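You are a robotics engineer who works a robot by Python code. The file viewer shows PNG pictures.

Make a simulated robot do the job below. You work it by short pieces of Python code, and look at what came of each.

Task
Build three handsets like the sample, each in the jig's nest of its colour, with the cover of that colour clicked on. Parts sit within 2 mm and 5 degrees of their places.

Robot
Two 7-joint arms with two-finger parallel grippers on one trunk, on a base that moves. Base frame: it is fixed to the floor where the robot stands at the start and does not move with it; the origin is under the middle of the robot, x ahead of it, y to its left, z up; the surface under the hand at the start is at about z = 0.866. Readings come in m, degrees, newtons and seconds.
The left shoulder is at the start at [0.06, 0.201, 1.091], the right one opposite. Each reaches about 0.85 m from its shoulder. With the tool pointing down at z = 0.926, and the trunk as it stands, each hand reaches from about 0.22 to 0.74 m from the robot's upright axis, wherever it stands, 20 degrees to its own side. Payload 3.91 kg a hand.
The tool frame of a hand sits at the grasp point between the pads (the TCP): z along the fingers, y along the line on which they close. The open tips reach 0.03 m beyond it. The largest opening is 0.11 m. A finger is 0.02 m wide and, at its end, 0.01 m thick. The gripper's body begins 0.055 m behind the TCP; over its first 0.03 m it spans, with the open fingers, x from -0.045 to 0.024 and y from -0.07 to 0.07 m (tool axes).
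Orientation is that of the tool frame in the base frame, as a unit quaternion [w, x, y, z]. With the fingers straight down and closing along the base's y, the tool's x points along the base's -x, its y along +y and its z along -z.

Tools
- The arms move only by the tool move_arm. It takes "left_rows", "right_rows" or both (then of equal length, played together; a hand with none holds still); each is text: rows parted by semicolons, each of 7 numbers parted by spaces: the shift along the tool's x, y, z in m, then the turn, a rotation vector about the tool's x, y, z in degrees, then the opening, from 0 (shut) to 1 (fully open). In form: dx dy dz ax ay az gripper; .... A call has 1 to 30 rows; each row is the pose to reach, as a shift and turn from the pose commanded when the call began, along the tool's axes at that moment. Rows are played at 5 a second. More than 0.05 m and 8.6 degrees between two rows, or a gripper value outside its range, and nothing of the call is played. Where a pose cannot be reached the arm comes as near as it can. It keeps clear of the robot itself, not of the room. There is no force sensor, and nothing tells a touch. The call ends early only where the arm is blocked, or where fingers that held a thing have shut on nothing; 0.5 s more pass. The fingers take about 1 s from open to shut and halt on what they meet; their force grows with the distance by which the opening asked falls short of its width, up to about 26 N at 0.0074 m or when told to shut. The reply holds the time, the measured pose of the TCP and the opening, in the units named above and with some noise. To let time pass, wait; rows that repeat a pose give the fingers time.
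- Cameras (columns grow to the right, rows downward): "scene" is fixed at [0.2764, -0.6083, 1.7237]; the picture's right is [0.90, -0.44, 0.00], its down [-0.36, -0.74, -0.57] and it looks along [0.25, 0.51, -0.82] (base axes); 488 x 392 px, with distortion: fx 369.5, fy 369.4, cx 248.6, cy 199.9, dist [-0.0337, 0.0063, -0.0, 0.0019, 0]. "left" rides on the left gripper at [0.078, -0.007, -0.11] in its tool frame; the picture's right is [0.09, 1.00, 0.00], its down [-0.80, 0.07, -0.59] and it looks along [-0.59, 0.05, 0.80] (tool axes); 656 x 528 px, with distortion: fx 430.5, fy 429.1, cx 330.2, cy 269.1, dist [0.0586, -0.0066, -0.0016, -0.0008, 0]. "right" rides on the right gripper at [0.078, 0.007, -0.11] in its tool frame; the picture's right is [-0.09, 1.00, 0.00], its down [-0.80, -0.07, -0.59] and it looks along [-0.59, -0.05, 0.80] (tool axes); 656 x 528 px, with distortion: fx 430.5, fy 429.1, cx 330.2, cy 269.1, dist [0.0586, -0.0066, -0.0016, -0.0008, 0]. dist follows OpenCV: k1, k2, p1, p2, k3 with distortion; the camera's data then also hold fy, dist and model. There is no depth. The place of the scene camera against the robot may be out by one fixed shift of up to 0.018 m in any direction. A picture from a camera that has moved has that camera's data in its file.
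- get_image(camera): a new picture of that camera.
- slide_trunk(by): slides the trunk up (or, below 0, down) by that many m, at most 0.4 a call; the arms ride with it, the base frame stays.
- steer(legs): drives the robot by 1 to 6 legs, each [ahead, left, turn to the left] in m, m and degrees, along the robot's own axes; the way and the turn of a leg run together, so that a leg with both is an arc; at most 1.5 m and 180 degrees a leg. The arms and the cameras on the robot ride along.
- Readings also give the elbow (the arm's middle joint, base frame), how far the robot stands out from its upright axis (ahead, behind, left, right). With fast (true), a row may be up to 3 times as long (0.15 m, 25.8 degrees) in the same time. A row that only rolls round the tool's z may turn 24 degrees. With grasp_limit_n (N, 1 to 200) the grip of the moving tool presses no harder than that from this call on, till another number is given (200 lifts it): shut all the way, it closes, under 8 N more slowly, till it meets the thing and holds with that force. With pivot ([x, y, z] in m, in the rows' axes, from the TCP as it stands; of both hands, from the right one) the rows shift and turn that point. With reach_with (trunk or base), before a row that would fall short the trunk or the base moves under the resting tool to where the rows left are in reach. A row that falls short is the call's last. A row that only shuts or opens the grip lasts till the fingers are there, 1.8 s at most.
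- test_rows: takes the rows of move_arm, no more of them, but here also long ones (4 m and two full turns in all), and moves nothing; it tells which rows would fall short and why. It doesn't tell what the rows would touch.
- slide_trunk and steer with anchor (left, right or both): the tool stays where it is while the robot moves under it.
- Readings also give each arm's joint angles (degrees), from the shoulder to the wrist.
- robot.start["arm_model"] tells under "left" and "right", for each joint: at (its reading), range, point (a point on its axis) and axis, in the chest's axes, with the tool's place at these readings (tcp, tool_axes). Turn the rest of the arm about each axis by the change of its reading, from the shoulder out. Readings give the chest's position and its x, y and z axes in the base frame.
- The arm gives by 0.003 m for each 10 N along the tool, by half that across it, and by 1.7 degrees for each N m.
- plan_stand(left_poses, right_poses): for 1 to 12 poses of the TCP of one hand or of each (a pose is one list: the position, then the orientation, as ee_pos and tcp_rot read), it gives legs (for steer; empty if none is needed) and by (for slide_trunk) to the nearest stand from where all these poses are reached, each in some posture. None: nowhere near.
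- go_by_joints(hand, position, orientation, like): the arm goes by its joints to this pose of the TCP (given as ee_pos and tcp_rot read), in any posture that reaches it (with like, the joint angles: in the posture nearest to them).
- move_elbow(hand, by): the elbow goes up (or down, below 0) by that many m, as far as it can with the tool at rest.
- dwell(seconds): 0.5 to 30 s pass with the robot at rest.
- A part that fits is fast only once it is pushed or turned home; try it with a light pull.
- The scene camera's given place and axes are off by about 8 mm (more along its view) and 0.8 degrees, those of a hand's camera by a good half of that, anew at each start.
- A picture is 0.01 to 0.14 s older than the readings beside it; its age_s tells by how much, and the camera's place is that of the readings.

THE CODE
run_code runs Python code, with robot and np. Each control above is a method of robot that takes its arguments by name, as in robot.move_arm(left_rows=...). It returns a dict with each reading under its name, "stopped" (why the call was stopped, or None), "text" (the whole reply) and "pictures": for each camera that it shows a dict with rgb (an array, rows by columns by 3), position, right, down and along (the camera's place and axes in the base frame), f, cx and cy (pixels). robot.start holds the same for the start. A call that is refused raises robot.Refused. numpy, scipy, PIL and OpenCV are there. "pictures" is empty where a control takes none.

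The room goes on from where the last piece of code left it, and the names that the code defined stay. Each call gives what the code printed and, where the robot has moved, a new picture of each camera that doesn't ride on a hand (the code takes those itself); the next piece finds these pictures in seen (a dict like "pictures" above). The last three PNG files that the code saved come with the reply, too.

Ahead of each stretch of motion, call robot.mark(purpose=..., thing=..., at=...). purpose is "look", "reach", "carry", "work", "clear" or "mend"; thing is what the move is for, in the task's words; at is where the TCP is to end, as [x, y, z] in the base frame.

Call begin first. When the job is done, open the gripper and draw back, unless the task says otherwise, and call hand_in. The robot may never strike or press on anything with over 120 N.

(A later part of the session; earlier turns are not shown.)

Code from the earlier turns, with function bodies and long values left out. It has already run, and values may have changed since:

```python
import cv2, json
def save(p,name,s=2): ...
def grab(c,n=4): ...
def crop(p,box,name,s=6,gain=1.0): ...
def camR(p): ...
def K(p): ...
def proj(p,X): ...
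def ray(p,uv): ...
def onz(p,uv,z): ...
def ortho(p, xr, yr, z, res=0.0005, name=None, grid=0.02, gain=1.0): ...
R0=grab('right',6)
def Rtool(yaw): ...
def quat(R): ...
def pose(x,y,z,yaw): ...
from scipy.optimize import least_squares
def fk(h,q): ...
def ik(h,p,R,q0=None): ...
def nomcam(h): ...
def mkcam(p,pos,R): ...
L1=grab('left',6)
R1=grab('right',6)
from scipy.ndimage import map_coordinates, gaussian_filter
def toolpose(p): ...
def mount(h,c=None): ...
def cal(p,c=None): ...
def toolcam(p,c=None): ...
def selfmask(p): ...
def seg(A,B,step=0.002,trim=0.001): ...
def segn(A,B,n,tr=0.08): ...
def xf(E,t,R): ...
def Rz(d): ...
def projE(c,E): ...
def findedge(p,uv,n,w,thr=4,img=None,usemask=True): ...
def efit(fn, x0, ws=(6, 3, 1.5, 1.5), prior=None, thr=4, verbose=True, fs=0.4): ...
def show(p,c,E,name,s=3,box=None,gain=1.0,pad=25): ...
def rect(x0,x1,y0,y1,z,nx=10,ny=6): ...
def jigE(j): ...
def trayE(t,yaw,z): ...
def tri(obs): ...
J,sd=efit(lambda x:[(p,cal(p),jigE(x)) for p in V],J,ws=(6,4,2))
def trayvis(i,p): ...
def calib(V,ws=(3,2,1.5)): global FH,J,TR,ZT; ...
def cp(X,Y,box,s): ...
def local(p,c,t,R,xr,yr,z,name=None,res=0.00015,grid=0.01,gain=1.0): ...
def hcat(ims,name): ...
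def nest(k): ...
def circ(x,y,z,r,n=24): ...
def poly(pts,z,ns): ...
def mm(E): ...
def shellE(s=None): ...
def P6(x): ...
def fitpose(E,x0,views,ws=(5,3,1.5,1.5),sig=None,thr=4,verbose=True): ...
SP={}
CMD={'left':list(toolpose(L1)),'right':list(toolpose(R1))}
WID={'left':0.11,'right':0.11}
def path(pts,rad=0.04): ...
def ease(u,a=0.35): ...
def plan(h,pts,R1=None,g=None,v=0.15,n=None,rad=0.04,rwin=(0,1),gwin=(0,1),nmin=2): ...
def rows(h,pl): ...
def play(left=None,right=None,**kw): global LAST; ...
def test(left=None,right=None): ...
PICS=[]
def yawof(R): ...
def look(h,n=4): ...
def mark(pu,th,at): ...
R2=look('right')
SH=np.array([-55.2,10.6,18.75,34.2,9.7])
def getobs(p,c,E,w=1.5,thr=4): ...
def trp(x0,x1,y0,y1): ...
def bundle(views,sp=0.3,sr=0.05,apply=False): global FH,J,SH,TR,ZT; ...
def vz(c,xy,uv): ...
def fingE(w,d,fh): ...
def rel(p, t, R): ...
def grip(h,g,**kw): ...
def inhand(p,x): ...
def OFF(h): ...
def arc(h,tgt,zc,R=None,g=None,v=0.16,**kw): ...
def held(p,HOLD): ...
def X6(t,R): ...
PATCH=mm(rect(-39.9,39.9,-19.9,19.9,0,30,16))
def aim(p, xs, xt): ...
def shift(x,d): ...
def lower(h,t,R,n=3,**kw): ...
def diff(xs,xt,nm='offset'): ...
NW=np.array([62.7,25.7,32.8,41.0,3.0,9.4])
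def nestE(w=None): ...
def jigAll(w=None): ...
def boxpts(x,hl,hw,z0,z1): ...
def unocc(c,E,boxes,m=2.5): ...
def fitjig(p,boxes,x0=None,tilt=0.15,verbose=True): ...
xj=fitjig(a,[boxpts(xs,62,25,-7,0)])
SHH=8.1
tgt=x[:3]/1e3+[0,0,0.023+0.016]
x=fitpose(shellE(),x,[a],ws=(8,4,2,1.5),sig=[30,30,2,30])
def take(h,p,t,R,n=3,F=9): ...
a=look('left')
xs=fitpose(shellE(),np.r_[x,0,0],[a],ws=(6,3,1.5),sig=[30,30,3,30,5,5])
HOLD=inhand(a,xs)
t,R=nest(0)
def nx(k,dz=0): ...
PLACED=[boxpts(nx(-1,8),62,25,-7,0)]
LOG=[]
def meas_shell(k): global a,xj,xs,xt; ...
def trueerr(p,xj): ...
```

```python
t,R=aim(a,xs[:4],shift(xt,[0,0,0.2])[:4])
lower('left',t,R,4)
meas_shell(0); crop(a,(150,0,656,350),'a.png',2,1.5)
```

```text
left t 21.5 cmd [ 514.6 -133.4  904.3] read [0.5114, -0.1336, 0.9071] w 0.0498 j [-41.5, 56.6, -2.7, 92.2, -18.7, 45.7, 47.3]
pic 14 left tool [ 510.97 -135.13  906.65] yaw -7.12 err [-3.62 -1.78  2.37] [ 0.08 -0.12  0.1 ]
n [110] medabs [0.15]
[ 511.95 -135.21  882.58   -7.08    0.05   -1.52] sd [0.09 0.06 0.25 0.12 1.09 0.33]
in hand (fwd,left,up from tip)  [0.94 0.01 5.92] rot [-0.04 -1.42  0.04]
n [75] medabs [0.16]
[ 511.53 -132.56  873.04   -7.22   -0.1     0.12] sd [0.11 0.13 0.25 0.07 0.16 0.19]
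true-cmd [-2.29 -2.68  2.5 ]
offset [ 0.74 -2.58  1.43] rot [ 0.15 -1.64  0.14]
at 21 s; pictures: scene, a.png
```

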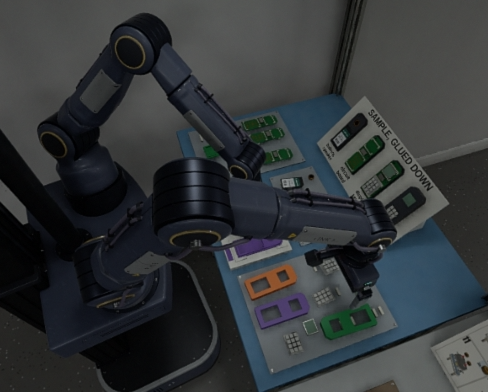

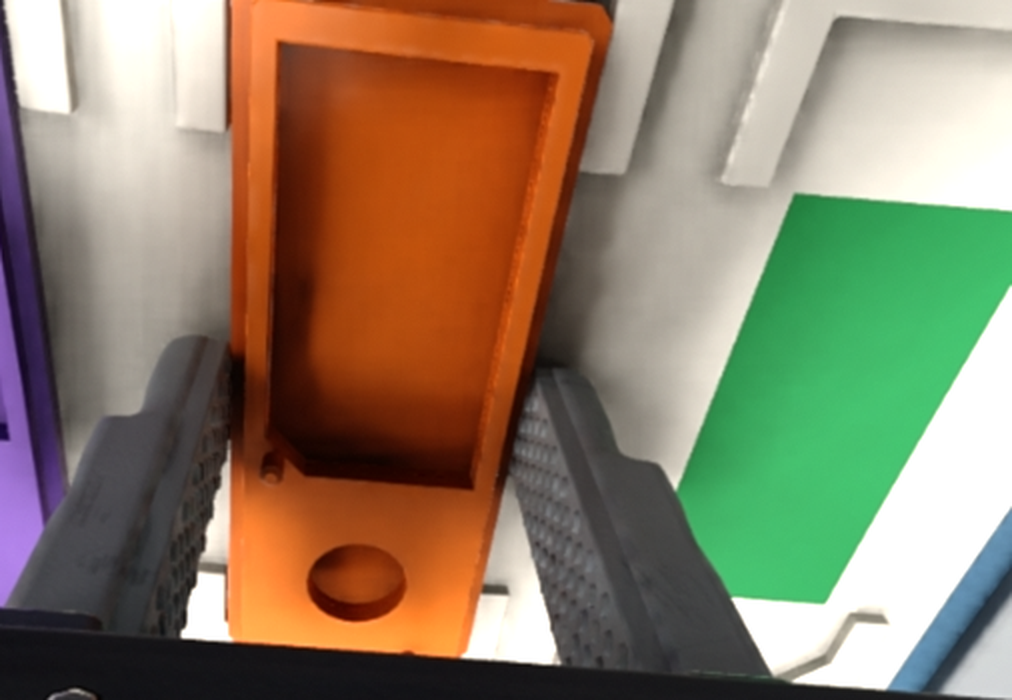

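```python
def gradimg(p,s=1.0):
    k='g%.1f'%s
    if k not in p:
        f=np.sqrt(np.maximum(p['rgbf'],0)+4).astype(np.float32); p[k]=(gaussian_filter(f,(s,s,0),order=(0,1,0)),gaussian_filter(f,(s,s,0),order=(1,0,0)))
    return p[k]
def score(p,c,E,s=1.0,cap=0.5):
    uv,n=projE(c,E); gx,gy=gradimg(p,s); H,W=gx.shape[:2]
    u=np.clip(uv[:,0],0,W-1).astype(np.float32)[None]; v=np.clip(uv[:,1],0,H-1).astype(np.float32)[None]
    g=np.linalg.norm(cv2.remap(gx,u,v,cv2.INTER_LINEAR)[0]*n[:,:1]+cv2.remap(gy,u,v,cv2.INTER_LINEAR)[0]*n[:,1:],axis=1)
    g[selfmask(p)[v[0].astype(int),u[0].astype(int)]>0]=0
    return np.minimum(g,cap).sum()
def search(p,E,x0,r=4,rz=2,st=0.5,yaws=(0,)):
    c=cal(p); best=(-1,None); x0=np.array(x0,float)
    for dyaw in yaws:
        x=x0.copy(); x[3]+=dyaw; E0=xf(E,*P6(x))
        for dz in (np.arange(-rz,rz+.01,1.0) if rz else [0]):
            for dx in np.arange(-r,r+.01,st):
                for dy in np.arange(-r,r+.01,st):
                    E1=E0.copy(); E1[:,:3]+=np.array([dx,dy,dz])/1e3; s=score(p,c,E1)
                    if s>best[0]: y=x.copy(); y[:3]+=[dx,dy,dz]; best=(s,y)
    return best[1]
def fitjig(p,boxes,x0=None,tilt=0.15,verbose=True):
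    x0=np.r_[J[:4],0,0] if x0 is None else x0; c=cal(p); E=jigAll()
    ok=unocc(c,xf(E,*P6(x0)),boxes,7); x=search(p,E[ok],x0)
    ok=unocc(c,xf(E,*P6(x)),boxes)
    return fitpose(E[ok],x,[p],ws=(3,2,1.5,1.2),sig=[5,5,5,1,tilt*3,tilt*3],verbose=verbose)
LOG.pop()
xj=fitjig(a,[boxpts(xs,62,25,-8,0)]+PLACED); xt=shift(xj,[0,0,SHH]); trueerr(a,xj); diff(xs,xt)
show(a,cal(a),xf(jigAll(),*P6(xj)),'a.png',2,(0,0,656,350),1.3)
```

```text
n [166] medabs [0.21]
[ 511.23 -135.52  872.79   -7.29   -0.21    0.04] sd [0.08 0.08 0.16 0.05 0.09 0.12]
true-cmd [-1.95  0.21  2.75]
offset [0.67 0.37 1.68] rot [ 0.26 -1.56  0.21]
at 21 s; pictures: a.png
```

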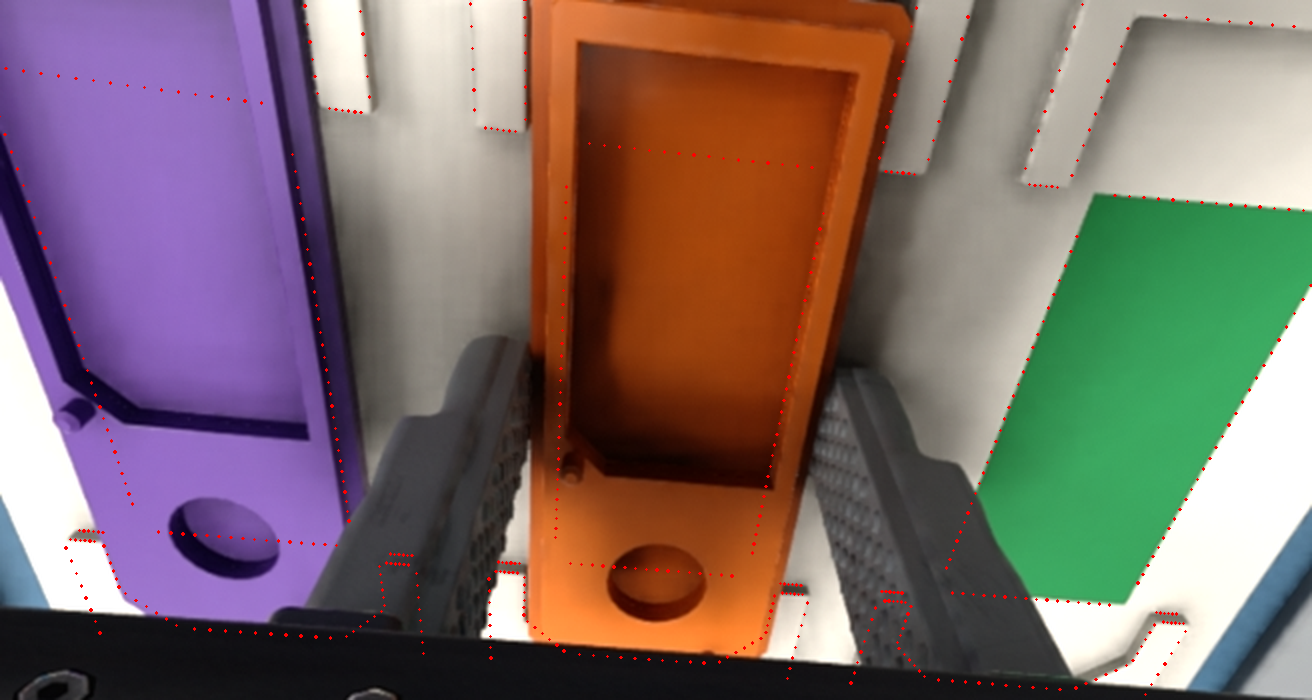

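```python
def nudge(h,d,dyaw=0,n=2,**kw):
    p0,R0_=CMD[h]; return play(**{h:plan(h,[p0+Rz(J[3])@np.array(d,float)/1e3],Rz(dyaw)@R0_,n=n)},**kw)
a['touch']=True
nudge('left',[-1.2,-0.3,0])
meas_shell(0); a['touch']=True
```

```text
left t 22.3 cmd [ 513.4 -133.5  904.3] read [0.5111, -0.1324, 0.9059] w 0.0497 j [-41.4, 56.6, -2.6, 92.4, -18.6, 45.6, 47.3]
pic 15 left tool [ 511.77 -132.83  906.38] yaw -7.04 err [-1.59  0.67  2.1 ] [ 0.03 -0.06  0.17]
n [112] medabs [0.16]
[ 512.79 -132.92  882.42   -7.1    -0.03   -0.84] sd [0.09 0.06 0.26 0.11 1.04 0.32]
in hand (fwd,left,up from tip)  [1.   0.02 6.03] rot [-0.07 -0.79 -0.06]
n [159] medabs [0.2]
[ 513.22 -133.5   873.44   -7.18   -0.17   -0.11] sd [0.08 0.07 0.16 0.05 0.1  0.12]
true-cmd [-1.83  0.66  1.84]
offset [-0.49  0.5   0.88] rot [ 0.13 -0.74  0.07]
at 22 s; pictures: scene
```

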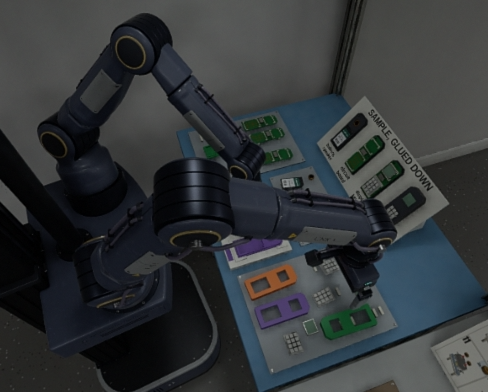

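```python
mark('clear','orange back shell',CMD['left'][0]+[0,0,0.04])
grip('left',0.061)
d,r=meas_shell(0); a['touch']=True
if abs(d[2])<0.5 and abs(r[1])<0.5:
    PLACED.append(boxpts(nx(0,8),62,25,-7,0))
    x=SP['g']; tgt=x[:3]/1e3+[0,0,0.023+0.016]
    mark('reach','green back shell',tgt-[0,0,0.016])
    play(left=arc('left',tgt,0.95,Rtool(x[3]),v=0.14))
    a=look('left'); x=fitpose(shellE(),search(a,shellE(),x),[a],ws=(3,2,1.5),sig=[30,30,2,30]); inhand(a,x)
    show(a,cal(a),xf(shellE(),*P6(x)),'a.png',2,(0,0,656,360),1.6)
```

```text
left t 23.0 cmd [ 513.4 -133.5  904.3] read [0.5113, -0.131, 0.9053] w 0.0608 j [-41.3, 56.6, -2.6, 92.5, -18.6, 45.5, 47.3]
pic 16 left tool [ 512.47 -133.14  906.84] yaw -7.16 err [-0.89  0.36  2.56] [0.06 0.04 0.05]
n [113] medabs [0.24]
[ 514.34 -134.44  881.48   -7.61    0.2    -1.66] sd [0.1  0.07 0.31 0.12 1.33 0.38]
in hand (fwd,left,up from tip)  [ 2.04 -1.08  4.64] rot [ 0.14 -1.7  -0.45]
n [138] medabs [0.19]
[ 514.84 -134.58  872.55   -7.17    0.52    0.33] sd [0.08 0.08 0.21 0.06 0.12 0.18]
true-cmd [-2.95  1.87  3.15]
offset [-0.56  0.16  0.82] rot [-0.33 -1.99 -0.43]
at 23 s; pictures: scene
```

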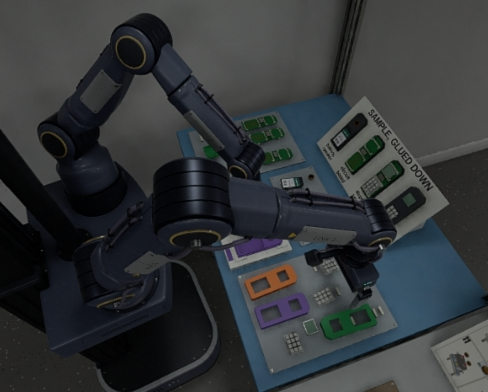

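```python
crop(a,(150,0,656,350),'a.png',2,1.5)
d,r=meas_shell(0); a['touch']=True
show(a,cal(a),np.vstack([xf(jigAll(),*P6(xj)),xf(shellE(),*P6(xs))]),'b.png',3,(150,0,656,350),1.5)
```

```text
pic 17 left tool [ 512.47 -133.14  906.84] yaw -7.16 err [-0.89  0.36  2.56] [0.06 0.04 0.05]
n [111] medabs [0.23]
[ 514.36 -134.43  881.41   -7.64    0.07   -1.74] sd [0.1  0.07 0.31 0.13 1.36 0.39]
in hand (fwd,left,up from tip)  [ 2.06 -1.06  4.57] rot [ 0.01 -1.79 -0.48]
n [139] medabs [0.21]
[ 514.82 -134.59  872.55   -7.18    0.53    0.33] sd [0.09 0.08 0.2  0.06 0.11 0.17]
true-cmd [-2.93  1.88  3.15]
offset [-0.52  0.18  0.75] rot [-0.46 -2.08 -0.45]
at 23 s; pictures: a.png, b.png
```

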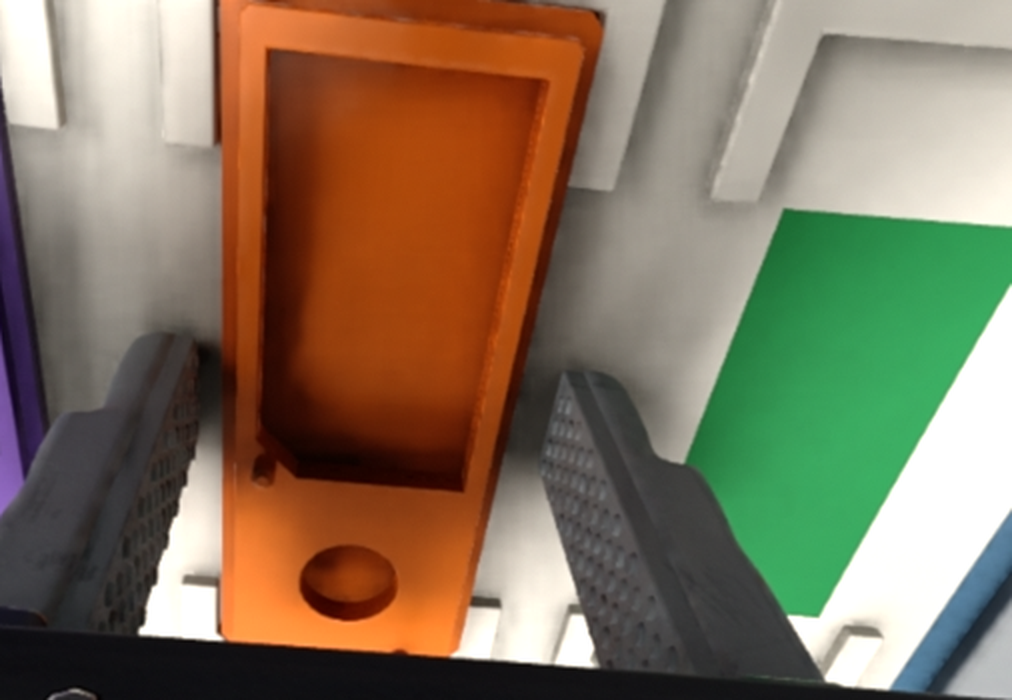

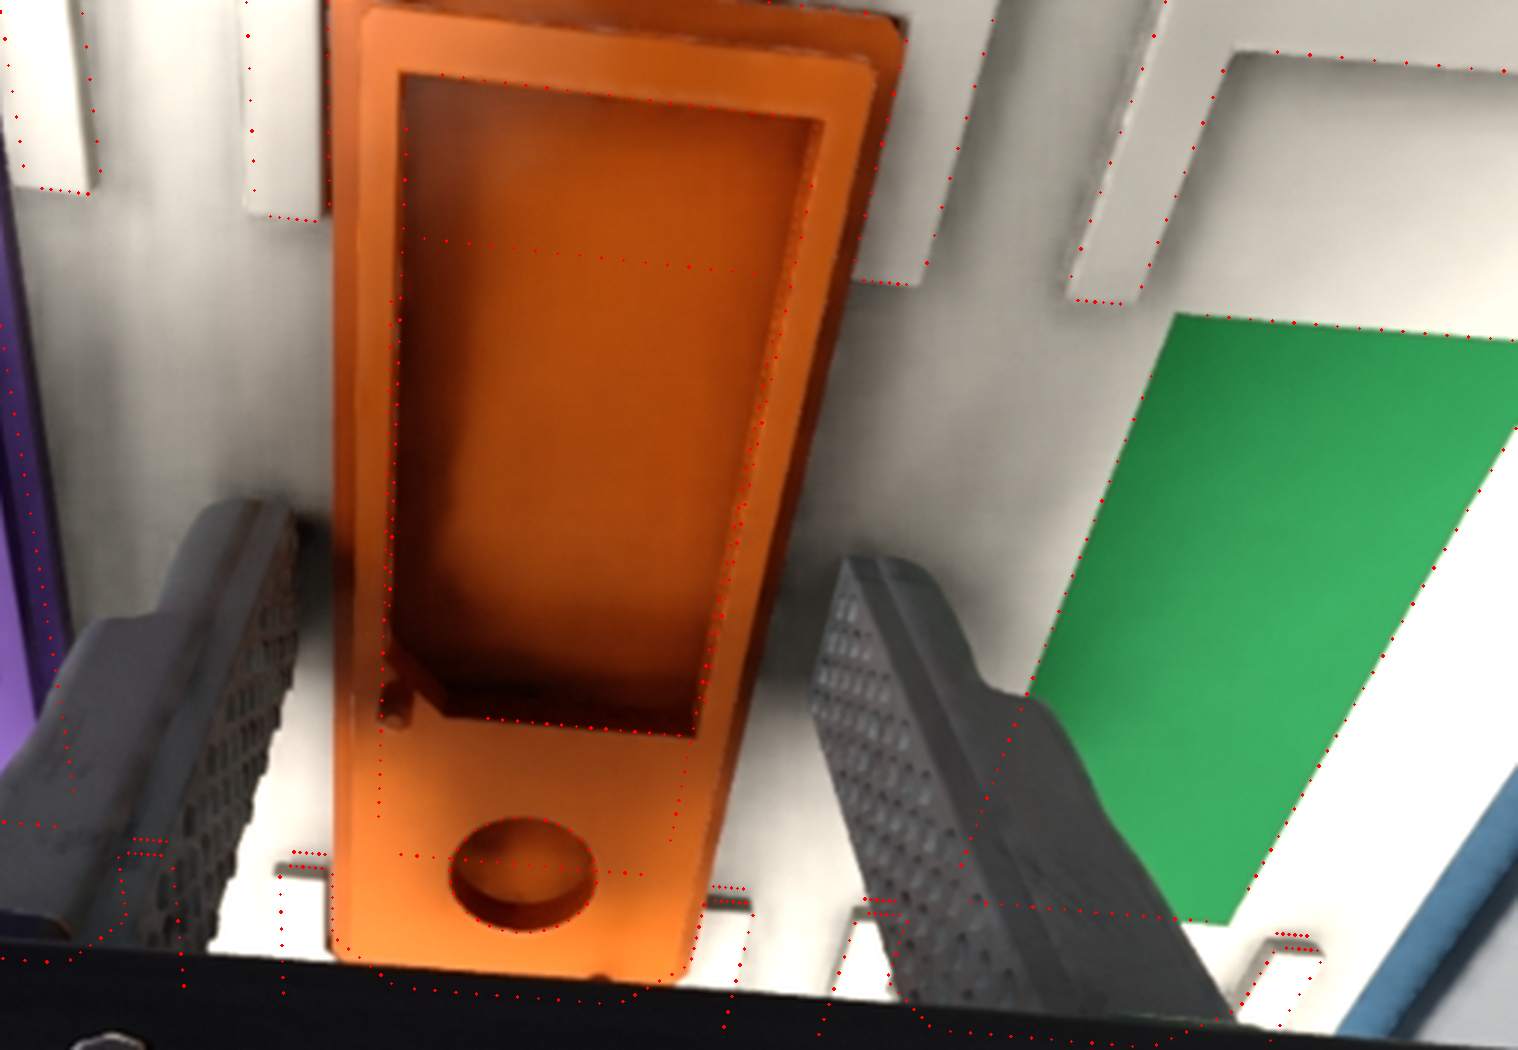

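```python
def pol(E,f): return np.c_[E[:,:6],np.full(len(E),float(f))]
def xf(E,t,R): return np.c_[E[:,:3]@R.T+t,E[:,3:6]@R.T,E[:,6:]]
def findedge(p,uv,n,w,thr=4,f=None,usemask=True):
    a=p['rgbf']; H,W=a.shape[:2]
    if 'sq' not in p: p['sq']=(np.sqrt(np.maximum(a,0)+4)*20).astype(np.float32)
    s=np.arange(-w-1.0,w+1.01,0.25); Q=np.clip(uv[:,None,:]+s[None,:,None]*n[:,None,:],-5,2000).astype(np.float32)
    tn=np.c_[n[:,1],-n[:,0]].astype(np.float32)
    pr=sum(cv2.remap(p['sq'],Q[...,0]+k*tn[:,:1],Q[...,1]+k*tn[:,1:],cv2.INTER_CUBIC,borderMode=cv2.BORDER_REPLICATE) for k in(-1,0,1))/3
    pr=(pr/20)**2-4; m=pr.mean((1,2),keepdims=True); pr=pr*np.sqrt(100/np.maximum(m,10))
    d=pr[:,4:]-pr[:,:-4]; g=np.linalg.norm(d,axis=2); sg=s[2:-2]
    if f is not None: g=np.where((f[:,None]!=0)&(d.sum(2)*-f[:,None]<=0),0,g)
    g=gaussian_filter(g,(0,1)); pk=(g[:,1:-1]>=g[:,:-2])&(g[:,1:-1]>g[:,2:])
    sc=np.where(pk,g[:,1:-1]*np.exp(-0.5*(sg[1:-1]/(0.8*w))**2),0); i=sc.argmax(1)+1; k=np.arange(len(uv))
    den=g[k,i-1]-2*g[k,i]+g[k,i+1]; off=sg[i]+0.25*np.clip(0.5*(g[k,i-1]-g[k,i+1])/np.where(den==0,-1,den),-1,1)
    ok=(sc.max(1)>thr)&(uv[:,0]>3)&(uv[:,0]<W-4)&(uv[:,1]>3)&(uv[:,1]<H-4); e=uv+off[:,None]*n
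    if usemask and 'h' in p:
        m=selfmask(p)
        for z in (uv,e): ok&=m[np.clip(z[:,1].round().astype(int),0,H-1),np.clip(z[:,0].round().astype(int),0,W-1)]==0
    return e,ok
def efit(fn,x0,ws=(6,3,1.5,1.5),prior=None,thr=4,verbose=True,fs=0.4):
    global QUAL
    x=np.array(x0,float)
    for w in ws:
        obs=[]
        for p,c,E in fn(x):
            uv,n=projE(c,E); e,ok=findedge(p,uv,n,w,thr,E[:,6] if E.shape[1]>6 else None,p.get('um',True)); obs.append((e[ok],n[ok],ok))
        def raw(x): return [((proj(c,E[o[2],:3])-o[0])*o[1]).sum(1) for (p,c,E),o in zip(fn(x),obs)]
        def res(x):
            r=np.concatenate(raw(x)); f=max(fs,w/3.5); r=np.sign(r)*f*np.sqrt(np.log1p((r/f)**2))*(fs/f)**0.5
            return np.r_[r,prior(x)] if prior else r
        s=least_squares(res,x,max_nfev=40); x=s.x
    rr=raw(x); sd=np.sqrt(np.abs(np.diag(np.linalg.pinv(s.jac.T@s.jac)))); QUAL=int(sum((abs(r)<0.6).sum() for r in rr))
    if verbose: print('n',[len(r) for r in rr],'inl',QUAL,'med',[round(float(np.median(abs(r))),2) if len(r) else None for r in rr],end=' ')
    return x,sd
def score(p,c,E,s=1.3,cap=0.4):
    uv,n=projE(c,E); gx,gy=gradimg(p,s); H,W=gx.shape[:2]
    u=np.clip(uv[:,0],0,W-1).astype(np.float32)[None]; v=np.clip(uv[:,1],0,H-1).astype(np.float32)[None]
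    d=cv2.remap(gx,u,v,cv2.INTER_LINEAR)[0]*n[:,:1]+cv2.remap(gy,u,v,cv2.INTER_LINEAR)[0]*n[:,1:]; g=np.linalg.norm(d,axis=1)
    if E.shape[1]>6: g=np.where((E[:,6]!=0)&(d.sum(1)*-E[:,6]<=0),0,g)
    g[selfmask(p)[v[0].astype(int),u[0].astype(int)]>0]=0
    return np.minimum(g,cap).sum()
def shellE(s=None):
    s=SH if s is None else s
    return mm(np.vstack([pol(poly([(s[0],-s[2]),(s[1]-7.1,-s[2]),(s[1],-s[2]+7.1),(s[1],s[2]),(s[0],s[2])],0,[24,3,14,26,18]),-1),pol(circ(s[3],0,0,s[4],32),-1)]))
PATCH=pol(PATCH,-1)
def nestE(w=None):
    L,Wi,Wo,e,z,ch=NW if w is None else w; E=[]
    for s in(-1,1):
        E+=[pol(segn((-L,s*Wi,z),(-e,s*Wi,z),10),s),pol(segn((-L-5,s*Wo,z),(-e,s*Wo,z),10),-s),pol(segn((-e,s*Wi,z),(-e,s*Wo,z),6,0.2),s),
            pol(segn((e,s*Wi,z),(e,s*Wo,z),6,0.2),-s),pol(segn((e,s*Wi,0),(e,s*Wo,0),6,0.2),s),pol(segn((e,s*Wi,z),(L-ch,s*Wi,z),6),s),pol(segn((e,s*Wo,z),(L+5,s*Wo,z),8),-s),pol(segn((L-ch,s*Wi,z),(L,s*(Wi-ch),z),6),s)]
    E+=[pol(segn((-L,-Wi,z),(-L,Wi,z),16),1),pol(segn((L,-Wi+ch,z),(L,Wi-ch,z),10),-1)]
    return np.vstack([mm(np.vstack(E)),PATCH])
def fitjig(p,boxes,x0=None,verbose=True):
    x0=np.r_[J[:4],0,0] if x0 is None else x0; c=cal(p); E=jigAll()
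    ok=unocc(c,xf(E,*P6(x0)),boxes,7); x=search(p,E[ok],x0,r=4,rz=3,st=0.8)
    ok=unocc(c,xf(E,*P6(x)),boxes)
    return fitpose(E[ok],x,[p],ws=(6,4,3,2,1.5),sig=[5,5,5,1,1,1],verbose=verbose)
for i in (13,14,15,17):
    p=PICS[i]; xs=fitpose(shellE(),held(p,HOLD),[p],ws=(6,4,2,1.5,1.5),sig=[30,30,3,30,5,5]); xj=fitjig(p,[boxpts(xs,62,25,-8,0)]+PLACED); diff(xs,shift(xj,[0,0,SHH])); trueerr(p,xj)
show(a,cal(a),np.vstack([xf(jigAll(),*P6(xj)),xf(shellE(),*P6(xs))]),'b.png',3,(150,0,656,350),1.5)
```

```text
n [115] inl 109 med [0.13] [ 514.25 -134.97  887.81   -7.39    0.29    0.09] sd [0.09 0.07 0.23 0.11 0.9  0.3 ]
n [172] inl 145 med [0.2] [ 513.07 -134.    874.63   -7.36   -0.12   -0.1 ] sd [0.09 0.08 0.16 0.05 0.08 0.13]
offset [ 1.31 -0.84  5.07] rot [ 0.4   0.19 -0.03]
true-cmd [-2.68 -0.12  1.29]
n [113] inl 110 med [0.13] [ 511.95 -135.21  882.57   -7.07    0.21   -1.56] sd [0.09 0.07 0.23 0.11 0.97 0.31]
n [166] inl 147 med [0.29] [ 511.37 -135.31  872.46   -7.3    -0.2    -0.1 ] sd [0.08 0.09 0.15 0.05 0.07 0.15]
offset [0.58 0.14 2.01] rot [ 0.41 -1.46  0.23]
true-cmd [-2.02 -0.01  3.09]
n [115] inl 112 med [0.15] [ 512.78 -132.92  882.42   -7.08    0.11   -0.84] sd [0.09 0.06 0.23 0.11 0.94 0.31]
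n [159] inl 141 med [0.23] [ 513.2  -133.49  873.51   -7.2    -0.22   -0.15] sd [0.09 0.08 0.18 0.06 0.11 0.13]
offset [-0.47  0.48  0.82] rot [ 0.33 -0.68  0.12]
true-cmd [-1.79  0.62  1.77]
n [117] inl 113 med [0.11] [ 513.9  -134.7   882.88   -7.25    0.15   -0.03] sd [0.09 0.06 0.23 0.1  0.93 0.29]
n [163] inl 141 med [0.25] [ 514.44 -135.03  874.55   -7.35   -0.25   -0.29] sd [0.09 0.09 0.16 0.05 0.08 0.16]
offset [-0.54  0.23  0.23] rot [0.4  0.26 0.1 ]
true-cmd [-2.26  1.82  1.2 ]
at 23 s; pictures: b.png
```

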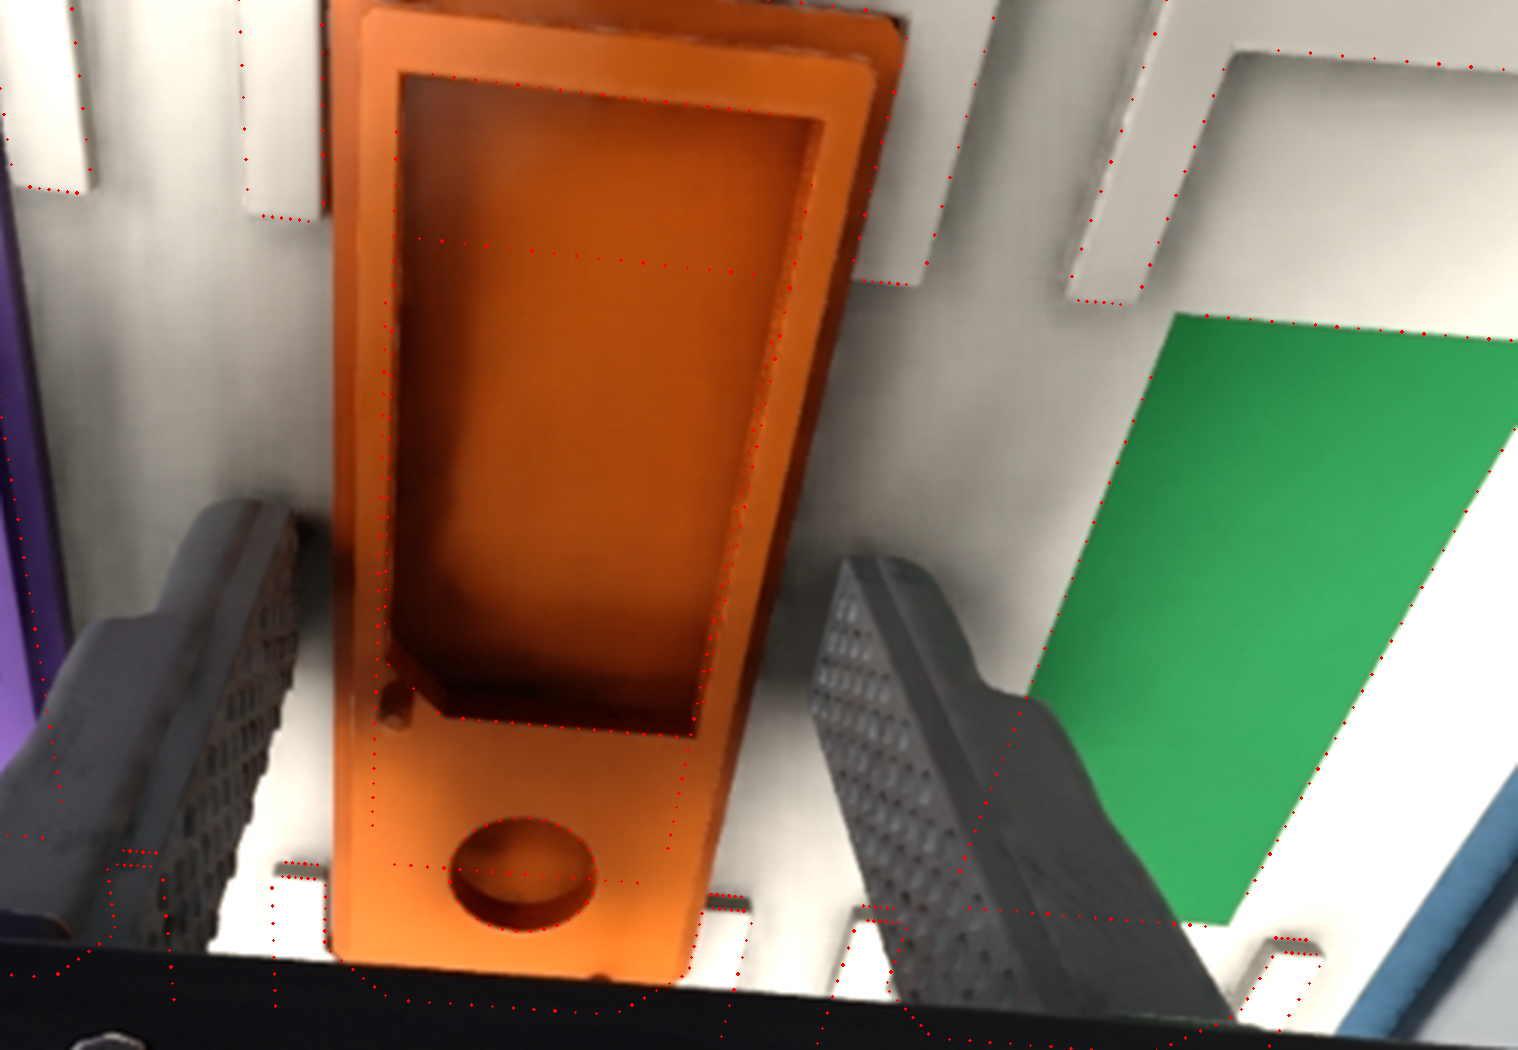

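```python
PLACED.append(boxpts(nx(0,8),62,25,-7,0))
OFFS={'left':np.array([-2.4,1.0,1.2])/1e3,'right':np.array([-2.5,-0.2,1.0])/1e3}
def OFF(h): return OFFS[h]
x=SP['g']; tgt=x[:3]/1e3+[0,0,0.023+0.016]
mark('reach','green back shell',tgt-[0,0,0.016])
play(left=arc('left',tgt,0.95,Rtool(x[3]),v=0.14))
a=look('left'); x=fitpose(shellE(),search(a,shellE(),x),[a],ws=(4,3,2,1.5),sig=[30,30,2,30]); inhand(a,x)
assert QUAL>90
take('left',a,x[:3]/1e3+[0,0,0.023],Rtool(x[3]))
a=look('left'); xs=fitpose(shellE(),np.r_[x,0,0],[a],ws=(6,4,3,1.5),sig=[30,30,3,30,5,5]); HOLD=inhand(a,xs)
show(a,cal(a),xf(shellE(),*P6(xs)),'a.png',2,(0,0,656,360),1.6)
```

```text
left t 25.7 cmd [560.5 131.9 919.1] read [0.5575, 0.1358, 0.9205] w 0.0608 j [-12.1, 36.8, -8.7, 106.2, -22.7, 41.2, 17.3]
pic 18 left tool [557.98 133.28 919.95] yaw -5.41 err [-2.49  1.35  0.84] [ 0.07  0.11 -0.16]
n [117] inl 112 med [0.17] [557.28 131.82 881.87  -5.22] sd [0.07 0.06 0.19 0.1 ]
in hand (fwd,left,up from tip)  [-0.48 -1.56 -8.07] rot [-0.06 -0.12  0.18]
left t 26.7 cmd [559.8 130.5 904. ] read [0.5576, 0.1326, 0.9049] w 0.0608 j [-12.0, 38.9, -9.1, 106.6, -23.2, 38.9, 18.0]
left t 28.1 cmd [559.8 130.5 904. ] read [0.5576, 0.1329, 0.9052] w 0.0498 j [-12.0, 38.8, -9.2, 106.6, -23.1, 38.8, 18.2]
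pic 19 left tool [557.9  131.44 905.83] yaw -5.09 err [-1.87  0.96  1.8 ] [ 0.1   0.16 -0.02]
n [116] inl 114 med [0.13] [557.92 131.4  882.88  -4.99   0.32   0.33] sd [0.08 0.06 0.23 0.1  0.98 0.28]
in hand (fwd,left,up from tip)  [ 0.04 -0.04  7.05] rot [0.3  0.27 0.1 ]
at 28 s; pictures: scene, a.png
```

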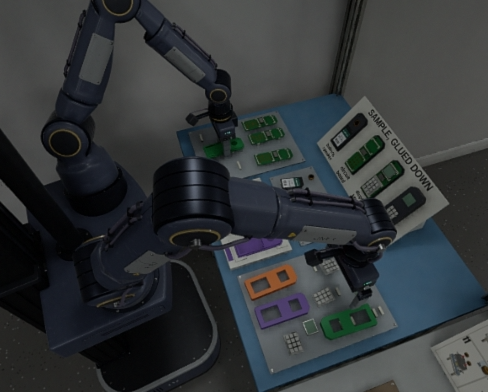

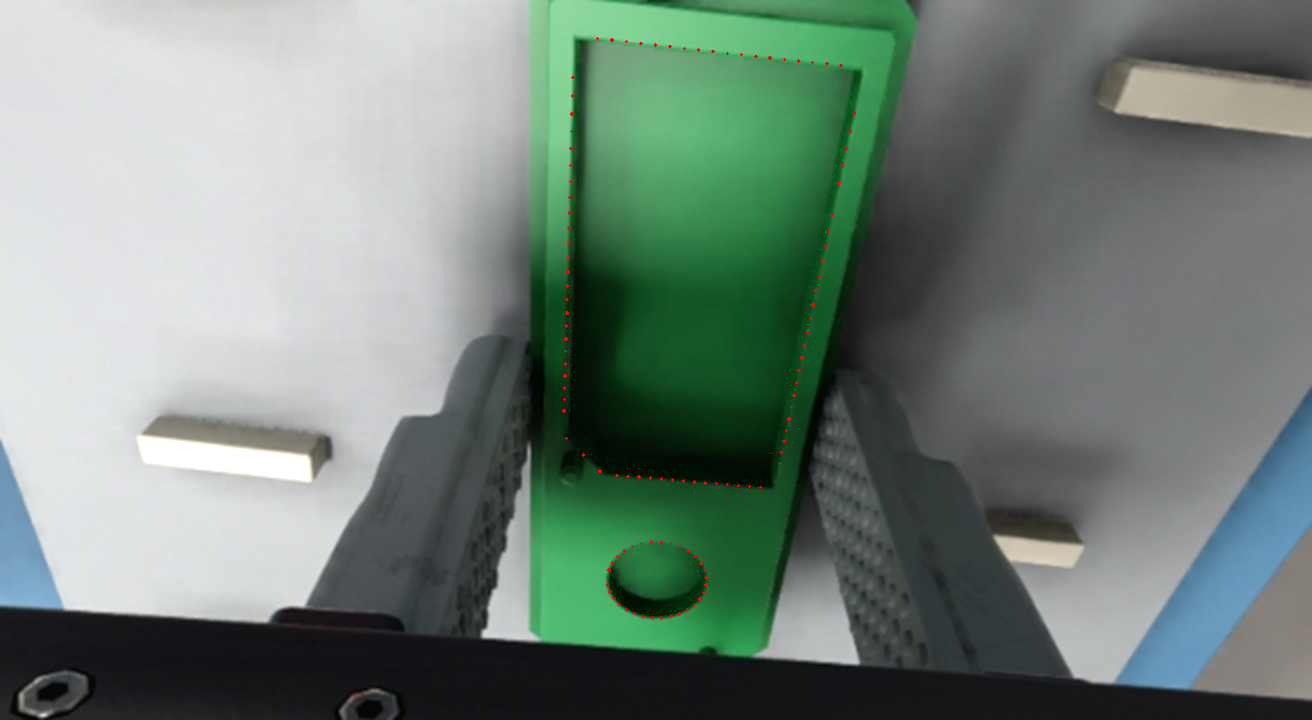

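```python
def toolfor(xt,HOLD):
    tt,Rt=P6(xt); R=Rt@HOLD[1].T; return tt-R@HOLD[0],R
def level(HOLD):
    D=np.diag([-1.,1,-1]); M=D@HOLD[1]; return HOLD[0],D@Rz(np.degrees(np.arctan2(M[1,0]-M[0,1],M[0,0]+M[1,1])))
t,R=toolfor(nx(1,SHH+5.5),level(HOLD)); mark('carry','green back shell',t-[0,0,0.0055])
play(left=arc('left',t,0.945,R,v=0.11))
def meas_shell(k):
    global a,xs,xj,xt
    a=look('left'); xs=fitpose(shellE(),held(a,HOLD),[a],ws=(6,4,2,1.5,1.5),sig=[30,30,3,30,5,5]); inhand(a,xs)
    xj=fitjig(a,[boxpts(xs,62,25,-8,0)]+PLACED); xt=shift(xj,[0,80*k,SHH]); trueerr(a,xj); return diff(xs,xt)
meas_shell(1)
xo=fitpose(shellE(),shift(xj,[-0.5,0.2,SHH]),[a],ws=(4,2,1.5),sig=[30,30,3,30,.3,.3]); diff(xo,shift(xj,[0,0,SHH]))
show(a,cal(a),xf(jigAll(),*P6(xj)),'a.png',2,(0,0,656,350),1.3)
```

```text
left t 30.6 cmd [525.4 -55.  908.5] read [0.5237, -0.0541, 0.9094] w 0.0498 j [-33.7, 49.4, -4.1, 101.1, -21.5, 41.9, 40.9]
pic 20 left tool [523.55 -53.76 910.15] yaw -7.26 err [-1.88  1.25  1.62] [ 0.07 -0.11  0.11]
n [114] inl 109 med [0.11] [523.79 -53.76 886.96  -7.15   0.52   0.06] sd [0.09 0.06 0.23 0.1  0.95 0.28]
in hand (fwd,left,up from tip)  [ 0.2  -0.    6.81] rot [0.44 0.16 0.11]
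n [53] inl 38 med [0.26] [ 512.85 -133.6   873.95   -7.19   -0.06   -0.09] sd [0.14 0.12 0.25 0.1  0.17 0.26]
true-cmd [-1.63  1.38  0.93]
offset [0.88 0.57 4.99] rot [0.58 0.15 0.04]
n [70] inl 70 med [0.11] [ 512.07 -132.95  882.5    -7.21   -0.08   -0.  ] sd [0.34 0.35 0.56 0.18 0.28 0.25]
offset [-0.83  0.55  0.45] rot [-0.02  0.09 -0.02]
at 31 s; pictures: scene, a.png
```

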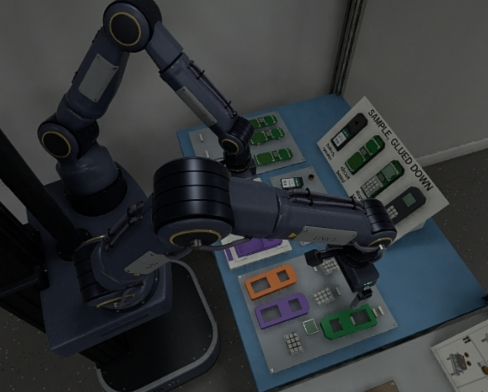

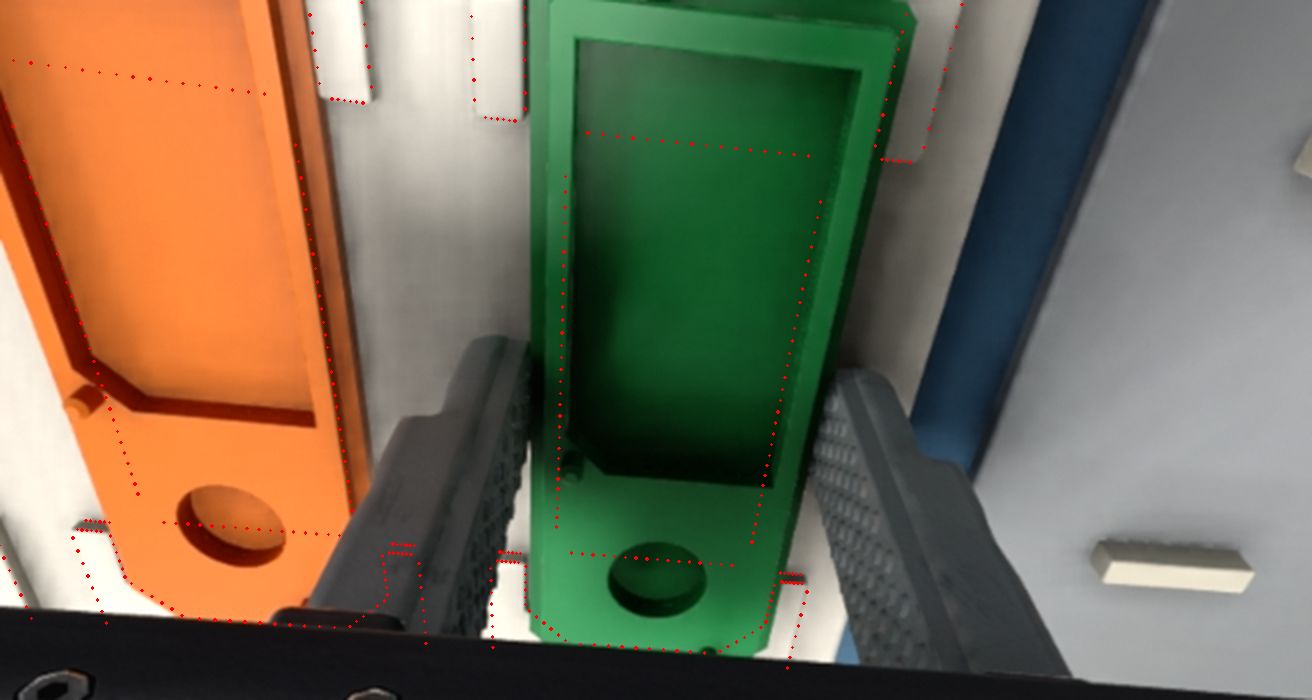

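```python
t,R=aim(a,xs[:4],shift(xt,[-0.1,0,0.2])[:4])
lower('left',t,R,3)
d,r=meas_shell(1)
```

```text
left t 31.5 cmd [524.4 -55.5 903.7] read [0.5224, -0.0544, 0.9045] w 0.0498 j [-33.9, 50.1, -4.3, 101.2, -21.5, 41.2, 41.3]
pic 21 left tool [522.06 -55.89 904.73] yaw -7.36 err [-2.33 -0.44  1.  ] [ 0.07 -0.17  0.06]
n [116] inl 111 med [0.13] [522.35 -55.9  881.53  -7.25   0.49  -0.01] sd [0.1  0.06 0.23 0.1  0.95 0.28]
in hand (fwd,left,up from tip)  [ 0.21 -0.    6.79] rot [0.4  0.16 0.11]
n [57] inl 51 med [0.21] [ 512.47 -134.68  873.56   -7.43   -0.26   -0.08] sd [0.21 0.09 0.36 0.12 0.23 0.18]
true-cmd [-2.05  0.71  0.97]
offset [-0.38 -0.64  0.23] rot [0.75 0.07 0.18]
at 32 s; pictures: scene
```

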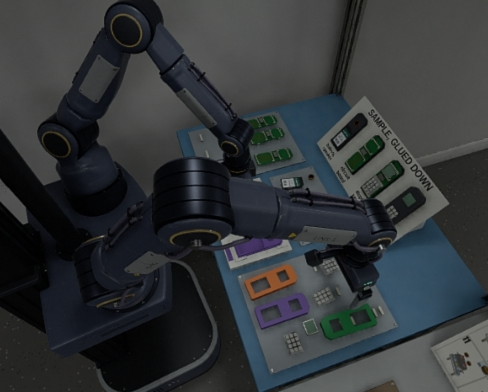

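```python
mark('clear','green back shell',CMD['left'][0]+[0,0,0.04])
grip('left',0.061)
d,r=meas_shell(1); PLACED.append(boxpts(nx(1,8),62,25,-7,0))
crop(L1,(0,100,280,290),'a.png',5,1.5); crop(R1,(400,165,656,305),'b.png',6,1.3); crop(R2,(600,215,656,270),'c.png',14,1.3)
```

```text
left t 32.9 cmd [524.4 -55.5 903.7] read [0.5221, -0.0541, 0.9042] w 0.0608 j [-33.9, 50.1, -4.3, 101.3, -21.6, 41.2, 41.3]
pic 22 left tool [521.67 -55.61 904.46] yaw -7.37 err [-2.72 -0.16  0.73] [ 0.17 -0.13  0.05]
n [117] inl 109 med [0.11] [522.29 -55.81 881.5   -7.24   0.26  -0.01] sd [0.1  0.06 0.22 0.1  0.95 0.28]
in hand (fwd,left,up from tip)  [ 0.59 -0.19  7.04] rot [0.08 0.1  0.12]
n [66] inl 57 med [0.22] [ 512.48 -134.63  873.61   -7.42   -0.31   -0.13] sd [0.18 0.1  0.35 0.11 0.23 0.18]
true-cmd [-2.42  0.91  0.73]
offset [-0.44 -0.62  0.22] rot [0.57 0.13 0.18]
at 33 s; pictures: scene, a.png, b.png, c.png
```

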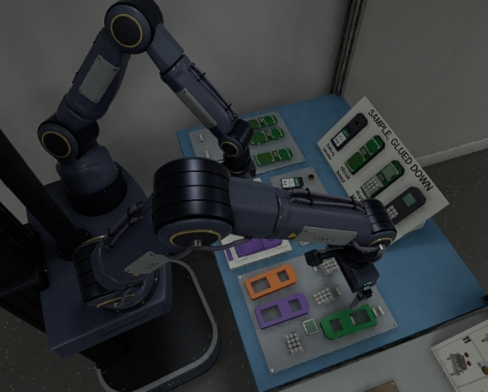

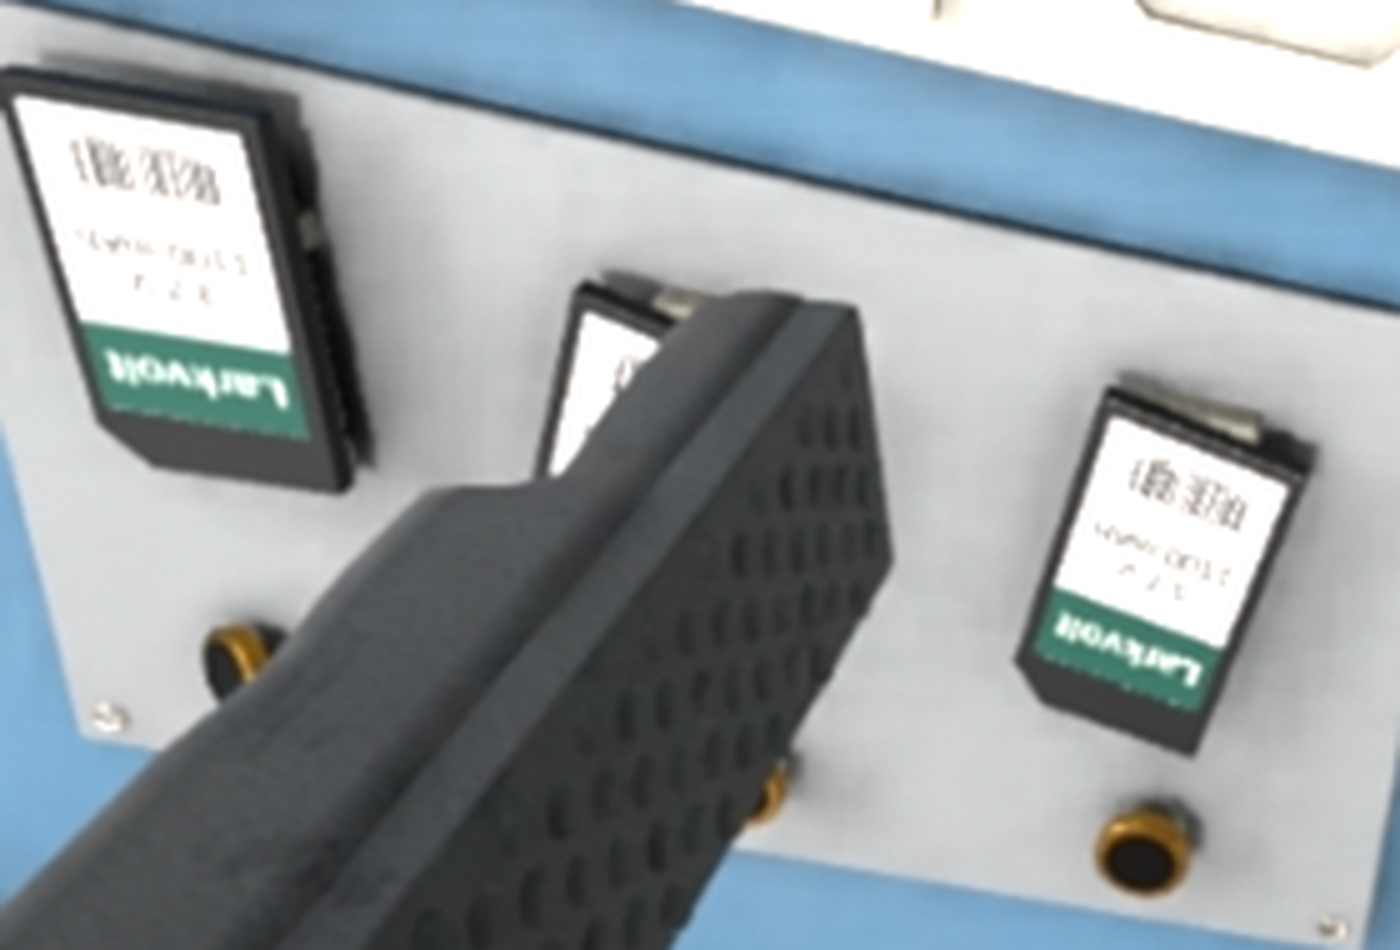

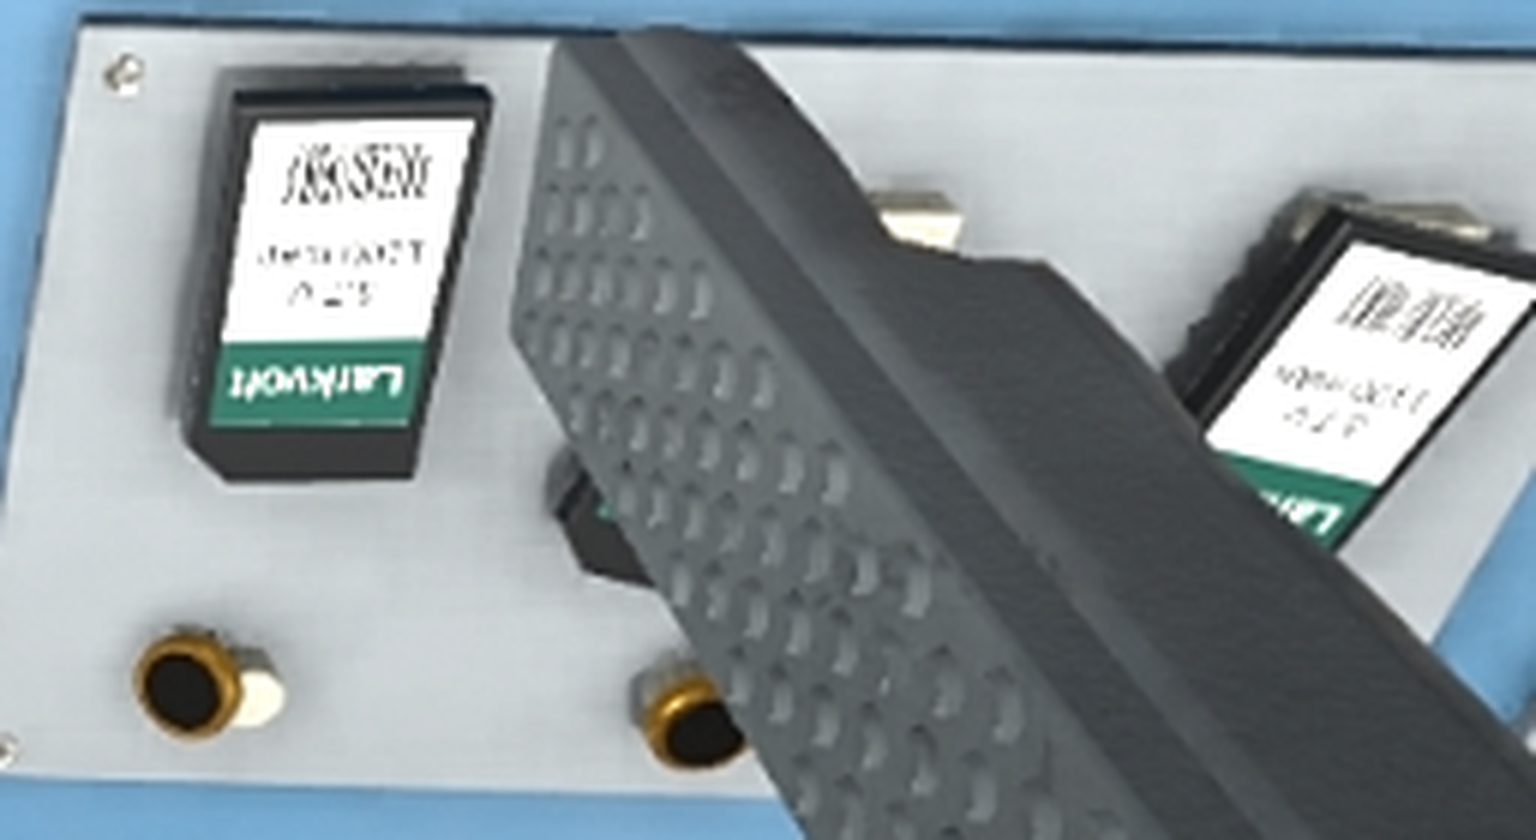

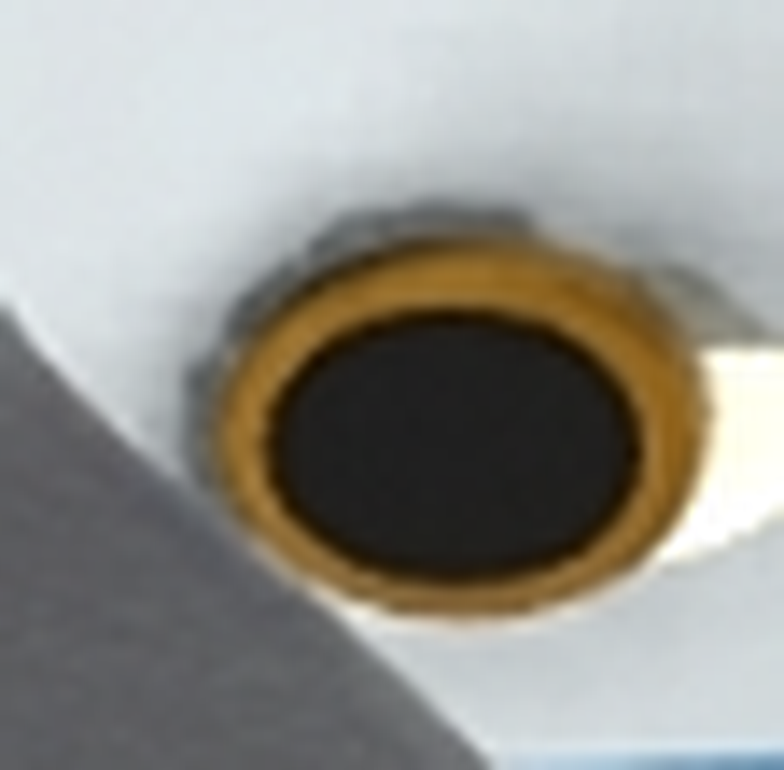

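```python
cl,cr=cal(L1),cal(R1); bl,br=(0,100),(400,165)
Q=[]
for nm,u,v in [('n-',(12,96),(256,121)),('n+',(241,135),(476,119)),('f+',(291,356),(425,339)),('f-',(83,323),(222,343)),('tip',(339,493),(413,479)),('b1 n-',(1113,412),(1350,240)),('b1 f+',(1222,650),(1374,487)),('b1 f-',(1054,587),(1202,440))]:
    X,e=tri([(cl,cp(*u,bl,5)),(cr,cp(*v,br,6))]); print(nm,(X*1e3).round(1),e); Q.append(X)
d=(Q[2]+Q[3]-Q[0]-Q[1]); yw=np.degrees(np.arctan2(d[1],d[0])); t=np.mean(Q[:4],0); print(t,yw)
hcat([local(p,cal(p),t,Rz(yw),(-0.04,0.055),(-0.03,0.03),0,res=0.00012,grid=0.005,gain=1.3) for p in (L1,R1,R0)],'a.png')
```

```text
n- [ 612.4 -243.1  879.6] [array([ 0., -1.]), array([-0.1,  0.9])]
n+ [ 614.8 -212.7  879.5] [array([ 0. , -0.6]), array([-0. ,  0.5])]
f+ [ 650.2 -215.7  879.2] [array([ 0.1, -0.7]), array([-0. ,  0.6])]
f- [ 648.  -245.4  879.2] [array([ 0.1, -0.8]), array([-0. ,  0.7])]
tip [ 674.6 -214.9  879.3] [array([ 0. , -0.3]), array([-0. ,  0.3])]
b1 n- [646.5 -87.5 878.5] [array([ 0. , -0.3]), array([-0. ,  0.3])]
b1 f+ [690.4 -70.8 878.8] [array([ 0.1, -0.5]), array([-0. ,  0.5])]
b1 f- [679.2 -99.  879.9] [array([ 0.2, -1.1]), array([-0.1,  1.1])]
[ 0.63133988 -0.22919972  0.87939567] -4.297541765124003
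at 33 s; pictures: a.png
```

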